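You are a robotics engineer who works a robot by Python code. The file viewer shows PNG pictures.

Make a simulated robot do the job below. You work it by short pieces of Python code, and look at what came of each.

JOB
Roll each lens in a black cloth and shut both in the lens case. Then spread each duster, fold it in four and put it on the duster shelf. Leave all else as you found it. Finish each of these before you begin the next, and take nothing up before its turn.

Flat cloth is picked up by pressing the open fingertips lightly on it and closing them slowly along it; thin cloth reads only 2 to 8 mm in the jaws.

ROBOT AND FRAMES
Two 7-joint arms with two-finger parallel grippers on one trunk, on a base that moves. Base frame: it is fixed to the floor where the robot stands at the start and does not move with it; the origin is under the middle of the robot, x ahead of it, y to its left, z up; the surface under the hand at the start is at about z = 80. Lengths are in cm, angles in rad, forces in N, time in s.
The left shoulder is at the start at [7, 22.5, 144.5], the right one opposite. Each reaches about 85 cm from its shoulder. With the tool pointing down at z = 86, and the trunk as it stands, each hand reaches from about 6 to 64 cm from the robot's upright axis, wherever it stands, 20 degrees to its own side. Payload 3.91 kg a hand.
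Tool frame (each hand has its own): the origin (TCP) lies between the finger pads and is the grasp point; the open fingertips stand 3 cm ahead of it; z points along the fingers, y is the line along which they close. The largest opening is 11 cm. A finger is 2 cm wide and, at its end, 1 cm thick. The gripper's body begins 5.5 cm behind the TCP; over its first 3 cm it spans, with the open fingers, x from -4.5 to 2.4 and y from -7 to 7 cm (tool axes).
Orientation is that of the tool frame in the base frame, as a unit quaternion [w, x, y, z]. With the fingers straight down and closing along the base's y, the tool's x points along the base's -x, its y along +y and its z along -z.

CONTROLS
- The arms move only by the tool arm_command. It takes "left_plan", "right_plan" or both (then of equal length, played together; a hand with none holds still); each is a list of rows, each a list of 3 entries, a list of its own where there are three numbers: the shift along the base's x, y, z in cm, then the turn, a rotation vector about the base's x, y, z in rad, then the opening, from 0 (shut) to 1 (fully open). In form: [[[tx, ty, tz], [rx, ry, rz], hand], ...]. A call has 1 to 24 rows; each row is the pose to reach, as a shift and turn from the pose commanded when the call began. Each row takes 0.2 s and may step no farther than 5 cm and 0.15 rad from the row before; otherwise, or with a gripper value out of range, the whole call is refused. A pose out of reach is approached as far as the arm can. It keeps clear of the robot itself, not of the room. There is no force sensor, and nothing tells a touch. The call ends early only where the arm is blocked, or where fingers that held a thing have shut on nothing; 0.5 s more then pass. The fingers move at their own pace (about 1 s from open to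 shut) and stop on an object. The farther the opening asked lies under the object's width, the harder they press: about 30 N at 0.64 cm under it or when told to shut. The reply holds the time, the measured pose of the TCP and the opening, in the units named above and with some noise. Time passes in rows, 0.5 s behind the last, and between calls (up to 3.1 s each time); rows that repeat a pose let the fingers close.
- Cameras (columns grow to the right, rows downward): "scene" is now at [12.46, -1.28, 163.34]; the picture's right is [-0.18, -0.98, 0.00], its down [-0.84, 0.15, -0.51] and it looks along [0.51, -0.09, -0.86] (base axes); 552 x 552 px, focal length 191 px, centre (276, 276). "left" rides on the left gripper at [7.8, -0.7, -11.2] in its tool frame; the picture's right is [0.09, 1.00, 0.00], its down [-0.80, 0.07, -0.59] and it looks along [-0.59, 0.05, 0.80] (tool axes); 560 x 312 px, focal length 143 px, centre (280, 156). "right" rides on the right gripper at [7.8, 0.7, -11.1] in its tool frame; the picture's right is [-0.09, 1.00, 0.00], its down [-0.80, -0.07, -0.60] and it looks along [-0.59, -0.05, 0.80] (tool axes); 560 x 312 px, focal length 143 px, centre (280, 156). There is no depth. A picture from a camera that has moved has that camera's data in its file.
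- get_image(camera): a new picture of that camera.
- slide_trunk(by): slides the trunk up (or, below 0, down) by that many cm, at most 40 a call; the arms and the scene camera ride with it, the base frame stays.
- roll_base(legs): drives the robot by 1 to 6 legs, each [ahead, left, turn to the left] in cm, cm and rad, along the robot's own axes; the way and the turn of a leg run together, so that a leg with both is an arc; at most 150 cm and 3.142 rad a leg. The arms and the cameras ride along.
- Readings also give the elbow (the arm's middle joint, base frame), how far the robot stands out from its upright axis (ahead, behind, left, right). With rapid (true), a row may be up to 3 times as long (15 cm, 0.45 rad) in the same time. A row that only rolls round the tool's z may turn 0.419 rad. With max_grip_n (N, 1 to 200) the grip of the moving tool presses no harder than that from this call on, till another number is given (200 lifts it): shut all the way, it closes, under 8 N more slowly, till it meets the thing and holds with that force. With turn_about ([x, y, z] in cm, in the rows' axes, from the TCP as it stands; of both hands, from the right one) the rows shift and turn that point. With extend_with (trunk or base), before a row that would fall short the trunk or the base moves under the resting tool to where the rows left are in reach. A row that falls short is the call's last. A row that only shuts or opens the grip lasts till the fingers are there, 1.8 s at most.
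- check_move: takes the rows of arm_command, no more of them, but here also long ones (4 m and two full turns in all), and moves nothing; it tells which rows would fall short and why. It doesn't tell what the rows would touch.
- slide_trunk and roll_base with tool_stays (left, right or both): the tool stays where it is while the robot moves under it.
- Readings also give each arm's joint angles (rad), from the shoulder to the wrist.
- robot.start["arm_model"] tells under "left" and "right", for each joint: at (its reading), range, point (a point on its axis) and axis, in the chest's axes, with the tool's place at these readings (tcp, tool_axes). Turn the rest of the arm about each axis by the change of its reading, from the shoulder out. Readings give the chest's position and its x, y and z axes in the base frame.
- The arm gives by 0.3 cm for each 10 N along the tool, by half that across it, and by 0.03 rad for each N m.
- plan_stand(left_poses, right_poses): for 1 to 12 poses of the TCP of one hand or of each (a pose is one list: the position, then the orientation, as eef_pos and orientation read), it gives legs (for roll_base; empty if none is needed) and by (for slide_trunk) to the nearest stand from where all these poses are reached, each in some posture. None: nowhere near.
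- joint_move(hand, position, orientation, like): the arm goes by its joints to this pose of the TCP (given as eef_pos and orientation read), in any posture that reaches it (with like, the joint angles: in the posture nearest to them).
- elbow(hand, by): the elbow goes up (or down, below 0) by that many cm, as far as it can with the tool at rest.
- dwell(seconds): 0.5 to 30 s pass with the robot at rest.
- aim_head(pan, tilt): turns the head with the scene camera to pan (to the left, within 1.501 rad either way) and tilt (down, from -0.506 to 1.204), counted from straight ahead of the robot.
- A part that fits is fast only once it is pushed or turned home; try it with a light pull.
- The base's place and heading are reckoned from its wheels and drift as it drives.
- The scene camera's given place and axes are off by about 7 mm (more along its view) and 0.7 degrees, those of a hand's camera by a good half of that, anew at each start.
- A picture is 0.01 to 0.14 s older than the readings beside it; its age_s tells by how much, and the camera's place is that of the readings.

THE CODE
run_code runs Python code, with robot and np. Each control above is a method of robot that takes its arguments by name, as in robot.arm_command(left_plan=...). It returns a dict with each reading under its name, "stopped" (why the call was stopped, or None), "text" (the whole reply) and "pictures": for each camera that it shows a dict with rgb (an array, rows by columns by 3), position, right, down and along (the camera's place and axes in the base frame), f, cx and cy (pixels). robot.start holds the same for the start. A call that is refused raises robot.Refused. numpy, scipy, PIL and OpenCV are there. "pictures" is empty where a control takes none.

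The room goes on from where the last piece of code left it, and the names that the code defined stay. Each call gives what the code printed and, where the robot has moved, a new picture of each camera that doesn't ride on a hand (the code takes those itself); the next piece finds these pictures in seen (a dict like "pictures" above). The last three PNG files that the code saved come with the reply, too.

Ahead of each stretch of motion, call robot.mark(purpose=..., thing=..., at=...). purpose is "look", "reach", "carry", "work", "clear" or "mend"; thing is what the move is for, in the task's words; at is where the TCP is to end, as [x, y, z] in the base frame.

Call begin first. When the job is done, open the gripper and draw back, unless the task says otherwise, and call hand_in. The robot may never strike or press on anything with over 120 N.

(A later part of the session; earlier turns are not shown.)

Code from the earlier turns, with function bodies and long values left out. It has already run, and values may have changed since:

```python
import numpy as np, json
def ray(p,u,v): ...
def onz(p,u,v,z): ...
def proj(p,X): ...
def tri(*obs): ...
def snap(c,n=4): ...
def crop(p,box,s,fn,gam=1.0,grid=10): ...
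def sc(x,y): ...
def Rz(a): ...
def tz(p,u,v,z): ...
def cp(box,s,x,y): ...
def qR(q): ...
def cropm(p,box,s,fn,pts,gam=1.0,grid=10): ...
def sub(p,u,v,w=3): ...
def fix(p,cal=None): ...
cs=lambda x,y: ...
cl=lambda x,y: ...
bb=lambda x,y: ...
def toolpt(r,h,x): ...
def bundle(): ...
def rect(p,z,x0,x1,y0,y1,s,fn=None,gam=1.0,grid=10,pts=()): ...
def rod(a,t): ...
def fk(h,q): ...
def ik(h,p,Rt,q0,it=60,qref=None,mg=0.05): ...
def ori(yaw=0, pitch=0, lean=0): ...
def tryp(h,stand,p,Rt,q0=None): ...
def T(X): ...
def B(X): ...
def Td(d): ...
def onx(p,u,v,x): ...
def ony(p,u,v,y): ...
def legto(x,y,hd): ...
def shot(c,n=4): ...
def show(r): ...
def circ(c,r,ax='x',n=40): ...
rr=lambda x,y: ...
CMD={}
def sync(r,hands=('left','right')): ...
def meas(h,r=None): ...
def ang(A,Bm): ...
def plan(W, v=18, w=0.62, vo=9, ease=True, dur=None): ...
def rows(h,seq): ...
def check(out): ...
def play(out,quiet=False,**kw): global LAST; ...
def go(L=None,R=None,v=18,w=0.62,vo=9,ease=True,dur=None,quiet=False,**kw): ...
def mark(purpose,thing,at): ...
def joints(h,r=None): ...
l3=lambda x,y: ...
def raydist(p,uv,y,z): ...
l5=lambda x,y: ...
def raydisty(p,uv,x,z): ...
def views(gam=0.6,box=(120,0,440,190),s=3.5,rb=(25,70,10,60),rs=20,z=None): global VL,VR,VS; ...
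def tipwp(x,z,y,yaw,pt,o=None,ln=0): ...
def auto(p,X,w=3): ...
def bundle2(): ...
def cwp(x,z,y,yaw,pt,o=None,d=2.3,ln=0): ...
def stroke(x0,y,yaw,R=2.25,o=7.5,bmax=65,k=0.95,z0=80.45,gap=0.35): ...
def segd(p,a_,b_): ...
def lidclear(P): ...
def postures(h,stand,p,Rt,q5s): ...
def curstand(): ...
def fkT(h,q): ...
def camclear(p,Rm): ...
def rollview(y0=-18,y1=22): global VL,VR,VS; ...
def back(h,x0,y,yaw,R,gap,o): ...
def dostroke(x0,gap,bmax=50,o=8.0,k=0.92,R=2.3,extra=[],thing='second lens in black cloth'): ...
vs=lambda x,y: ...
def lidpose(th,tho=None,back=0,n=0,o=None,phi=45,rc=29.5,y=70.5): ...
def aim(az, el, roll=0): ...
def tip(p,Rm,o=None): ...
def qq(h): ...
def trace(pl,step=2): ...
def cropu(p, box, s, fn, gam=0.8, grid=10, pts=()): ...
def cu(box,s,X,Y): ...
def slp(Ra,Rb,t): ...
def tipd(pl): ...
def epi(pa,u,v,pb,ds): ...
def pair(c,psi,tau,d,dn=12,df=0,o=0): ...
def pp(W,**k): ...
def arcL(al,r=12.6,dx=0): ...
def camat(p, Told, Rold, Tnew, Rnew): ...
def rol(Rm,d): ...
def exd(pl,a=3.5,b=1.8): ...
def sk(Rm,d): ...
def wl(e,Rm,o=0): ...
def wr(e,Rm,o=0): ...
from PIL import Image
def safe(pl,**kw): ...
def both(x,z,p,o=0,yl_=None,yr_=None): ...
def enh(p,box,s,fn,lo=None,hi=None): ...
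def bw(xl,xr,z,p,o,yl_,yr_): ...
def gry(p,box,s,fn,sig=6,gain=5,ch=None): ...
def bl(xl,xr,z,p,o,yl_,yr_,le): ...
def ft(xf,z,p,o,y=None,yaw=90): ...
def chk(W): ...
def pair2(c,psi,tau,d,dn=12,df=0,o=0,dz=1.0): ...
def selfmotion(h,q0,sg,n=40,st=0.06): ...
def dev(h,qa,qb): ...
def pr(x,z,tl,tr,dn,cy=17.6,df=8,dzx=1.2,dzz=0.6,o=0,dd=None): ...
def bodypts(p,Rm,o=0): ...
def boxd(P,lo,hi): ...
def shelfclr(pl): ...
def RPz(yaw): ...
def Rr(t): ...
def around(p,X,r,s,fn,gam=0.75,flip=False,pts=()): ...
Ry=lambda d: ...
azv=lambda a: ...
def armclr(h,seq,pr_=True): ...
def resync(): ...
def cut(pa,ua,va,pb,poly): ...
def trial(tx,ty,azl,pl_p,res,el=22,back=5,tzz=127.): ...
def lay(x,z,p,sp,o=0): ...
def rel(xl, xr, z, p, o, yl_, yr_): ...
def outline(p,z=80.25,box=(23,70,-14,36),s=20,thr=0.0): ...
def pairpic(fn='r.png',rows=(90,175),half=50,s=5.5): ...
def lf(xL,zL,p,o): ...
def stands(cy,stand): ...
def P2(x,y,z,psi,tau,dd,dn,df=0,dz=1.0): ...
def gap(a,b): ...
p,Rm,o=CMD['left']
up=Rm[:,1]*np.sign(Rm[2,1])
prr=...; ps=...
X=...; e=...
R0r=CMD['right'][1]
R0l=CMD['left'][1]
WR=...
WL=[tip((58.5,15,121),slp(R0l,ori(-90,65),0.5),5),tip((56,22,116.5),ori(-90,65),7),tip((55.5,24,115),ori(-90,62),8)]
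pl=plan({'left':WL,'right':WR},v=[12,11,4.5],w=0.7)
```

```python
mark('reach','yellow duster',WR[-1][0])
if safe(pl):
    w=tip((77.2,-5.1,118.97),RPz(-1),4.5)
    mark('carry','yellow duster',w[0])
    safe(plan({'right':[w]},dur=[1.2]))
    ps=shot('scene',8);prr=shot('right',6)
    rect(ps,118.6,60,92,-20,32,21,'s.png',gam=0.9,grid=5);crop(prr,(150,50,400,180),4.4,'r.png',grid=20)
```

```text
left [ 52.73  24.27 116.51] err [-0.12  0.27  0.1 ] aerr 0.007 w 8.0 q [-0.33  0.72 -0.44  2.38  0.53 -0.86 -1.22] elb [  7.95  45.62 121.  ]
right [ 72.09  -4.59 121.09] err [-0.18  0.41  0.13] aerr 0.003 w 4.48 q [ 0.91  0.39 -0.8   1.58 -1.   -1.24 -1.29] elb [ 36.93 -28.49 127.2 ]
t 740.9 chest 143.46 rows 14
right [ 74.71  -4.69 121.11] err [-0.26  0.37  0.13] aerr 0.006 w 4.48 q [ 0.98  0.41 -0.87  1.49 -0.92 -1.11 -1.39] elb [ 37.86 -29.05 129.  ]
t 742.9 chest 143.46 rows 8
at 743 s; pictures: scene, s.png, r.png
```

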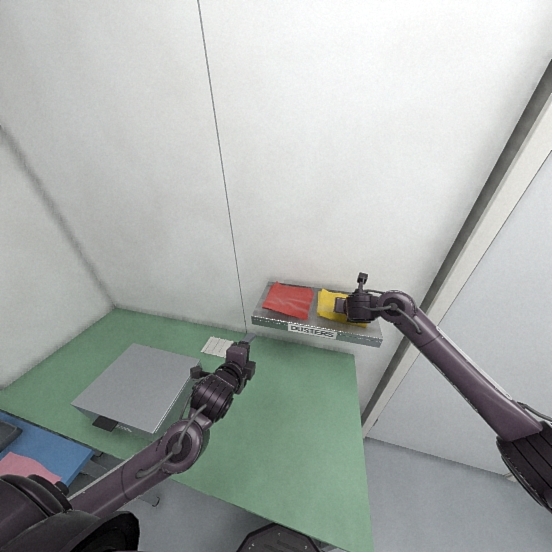

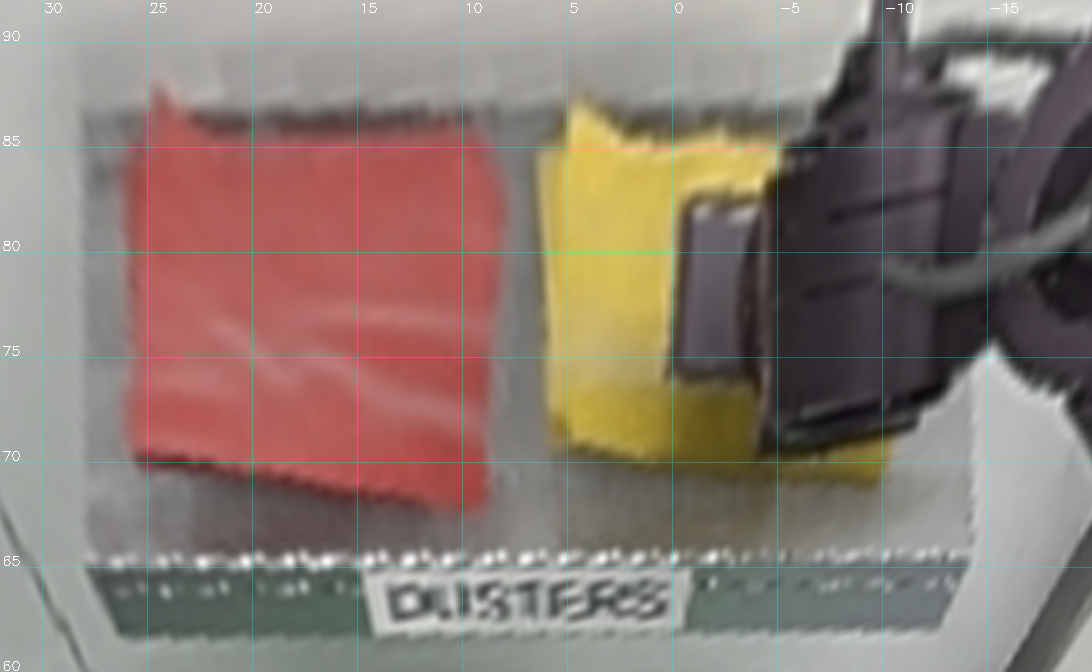

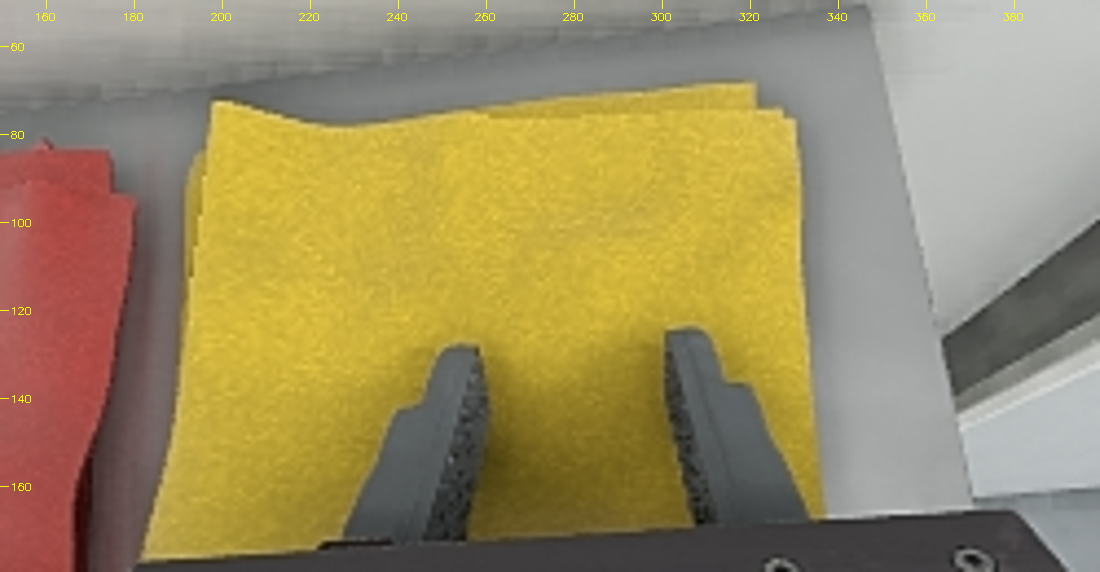

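```python
WR=[tip((77.0,-5.1,122.3),RPz(-1),4.5),tip((68,-9,125),RPz(0),6.5),tip((57,-16,121),RPz(5),8)]
pl=plan({'right':WR},v=[7,16,18],w=0.7)
print(check(pl),[round(float(boxd(bodypts(*q),(65.6,-14.5,114),(89,28.4,120.6)).min()),1) for q in pl['right']])
mark('clear','yellow duster',WR[-1][0])
if safe(pl):
    ps=shot('scene',16);prr=shot('right',8)
    rect(ps,118.6,60,92,-20,32,21,'s.png',gam=0.9,grid=5);crop(prr,(0,0,560,312),2,'r.png',grid=50);crop(ps,(0,240,440,552),2.6,'l.png',grid=50)
```

```text
every row is in reach [-1.9, -0.7, 0.5, 1.5, 2.5, 3.3, 3.7, 3.5, 4.5, 6.0, 7.5, 8.4]
right [ 54.6  -15.75 123.15] err [-0.18  0.45  0.14] aerr 0.004 w 7.87 q [-0.1  -0.18  0.11  2.41 -0.47 -1.47 -2.94] elb [ 12.92 -13.37 113.8 ]
t 747.5 chest 143.44 rows 12
at 747 s; pictures: scene, s.png, r.png, l.png
```

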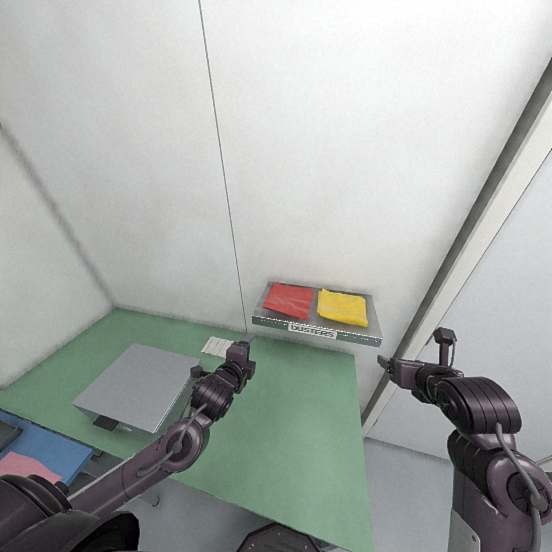

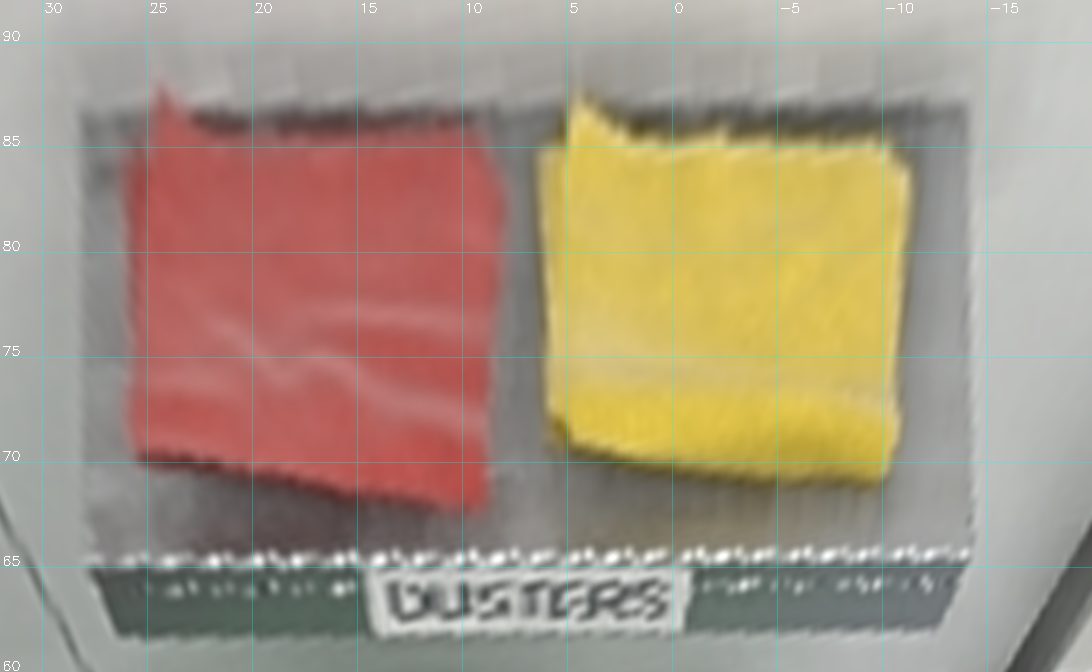

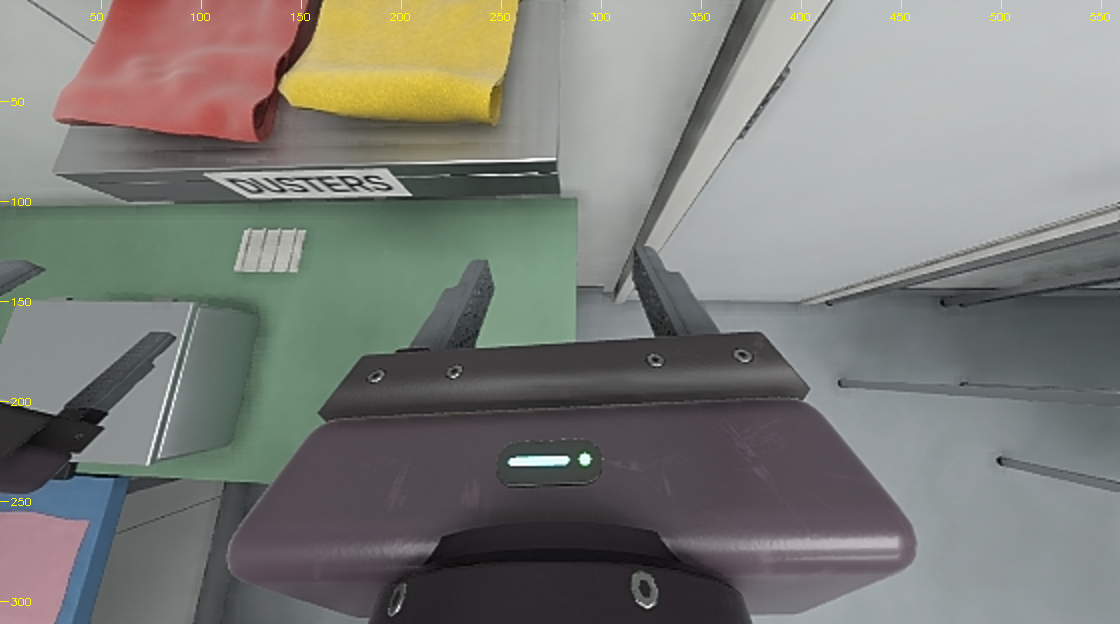

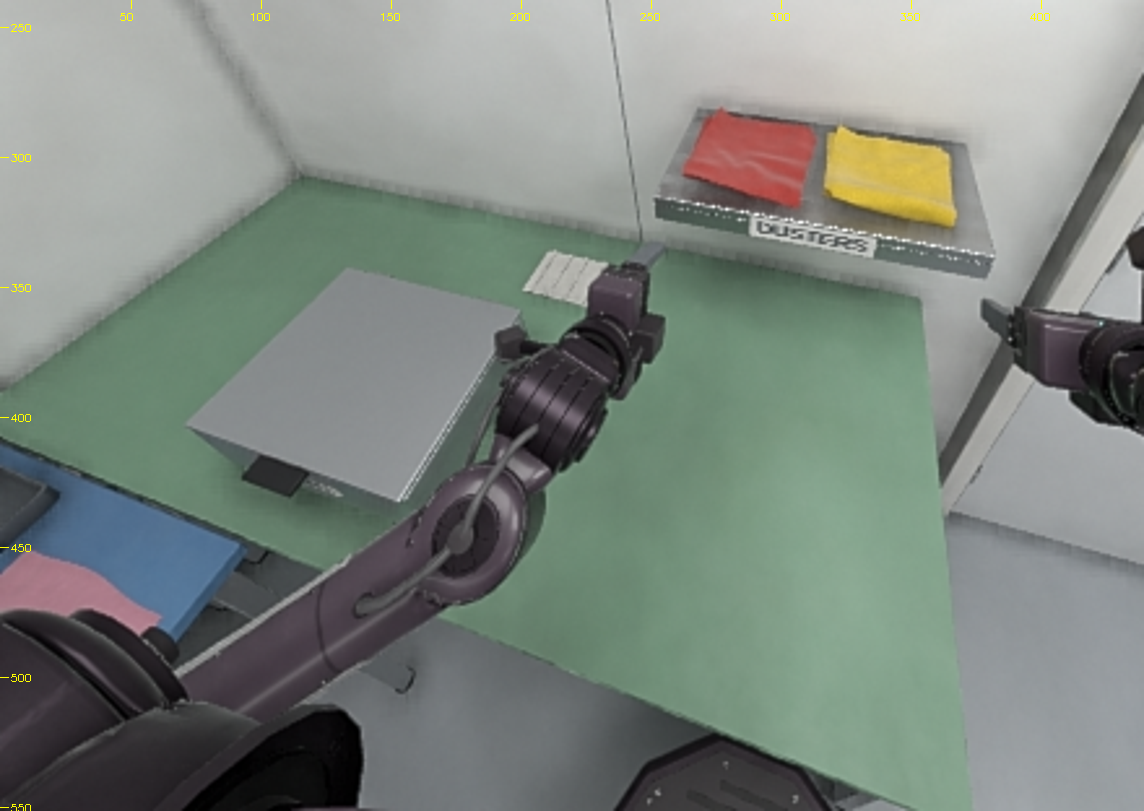

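```python
p0=dict(robot.start['pictures']['scene']);p0['cam']='scene'
Image.fromarray(p0['rgb']).resize((1104,1104),Image.BICUBIC).save('s.png')
a=rect(fix(p0),80,20,92,-20,125,7,grid=10);b=rect(ps,80,20,92,-20,125,7,grid=10)
Image.fromarray(np.vstack([a,b])).save('r.png')
pl_=shot('left',6);crop(pl_,(0,0,560,312),2,'l.png',gam=0.8,grid=50)
print(meas('left')[2], meas('right')[2])
```

```text
8.0 7.87
at 747 s; pictures: s.png, r.png, l.png
```

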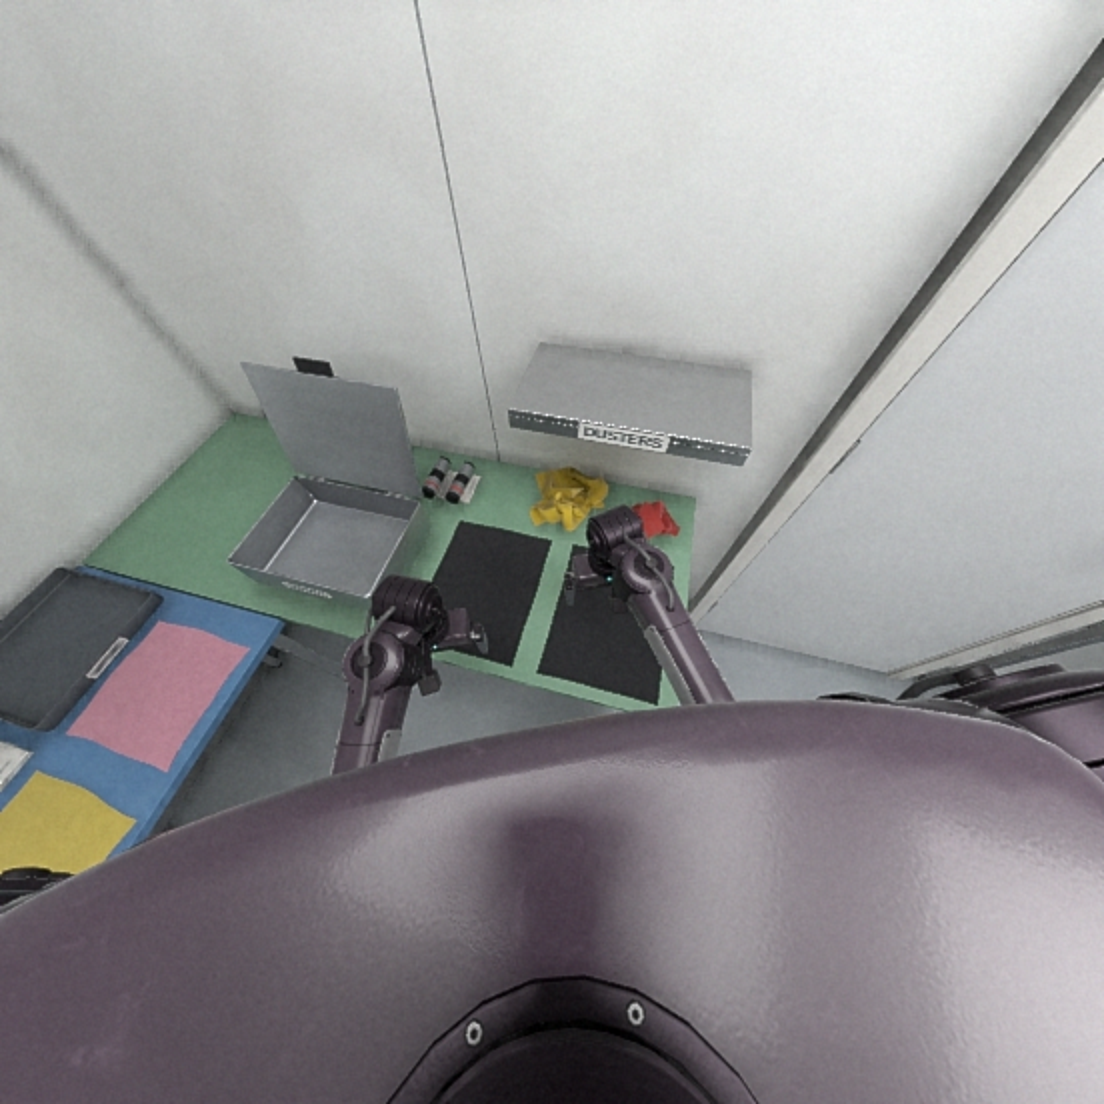

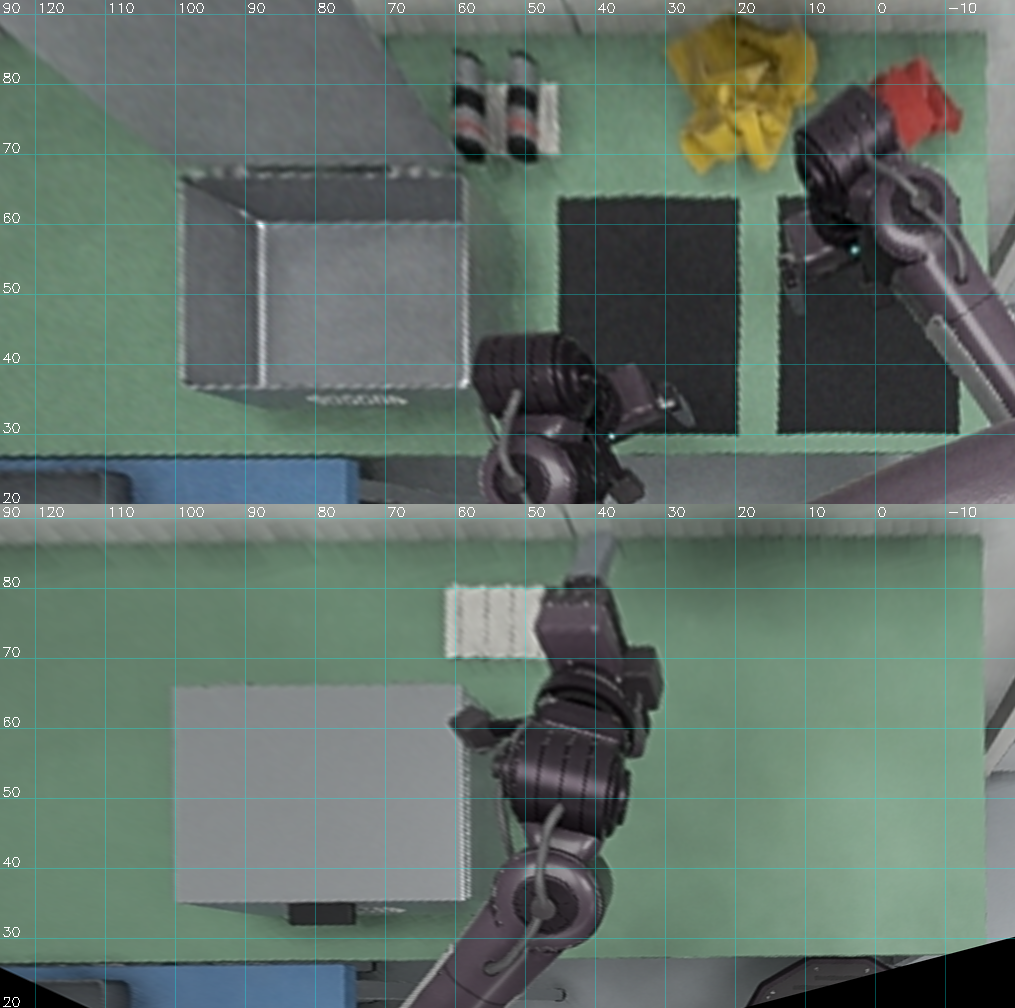

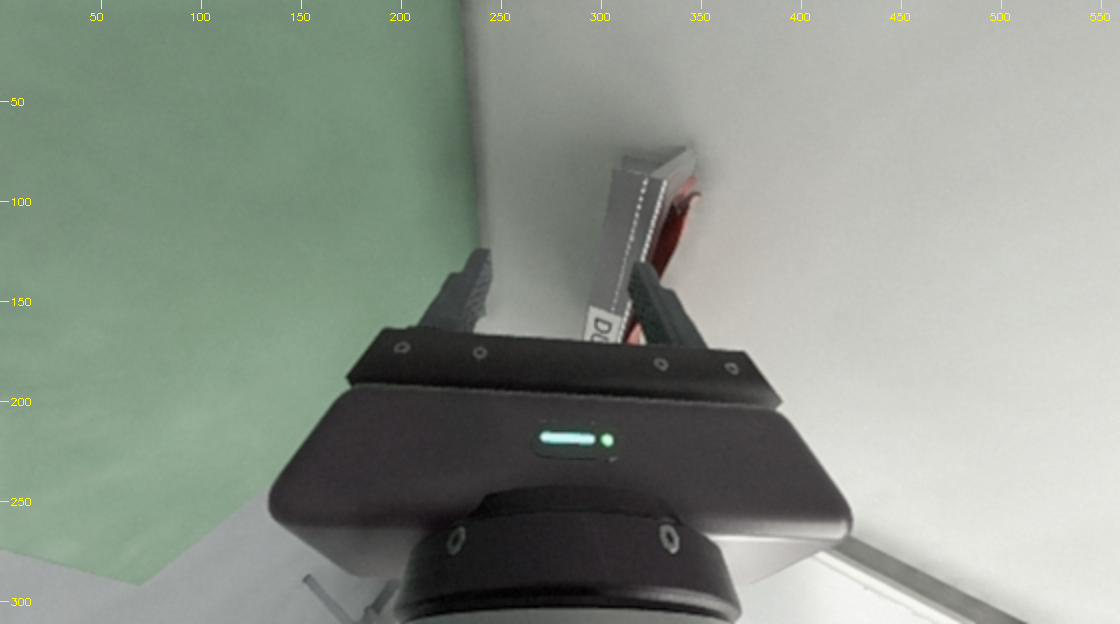

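Request:
hand_in()

```text
Handed in.
```

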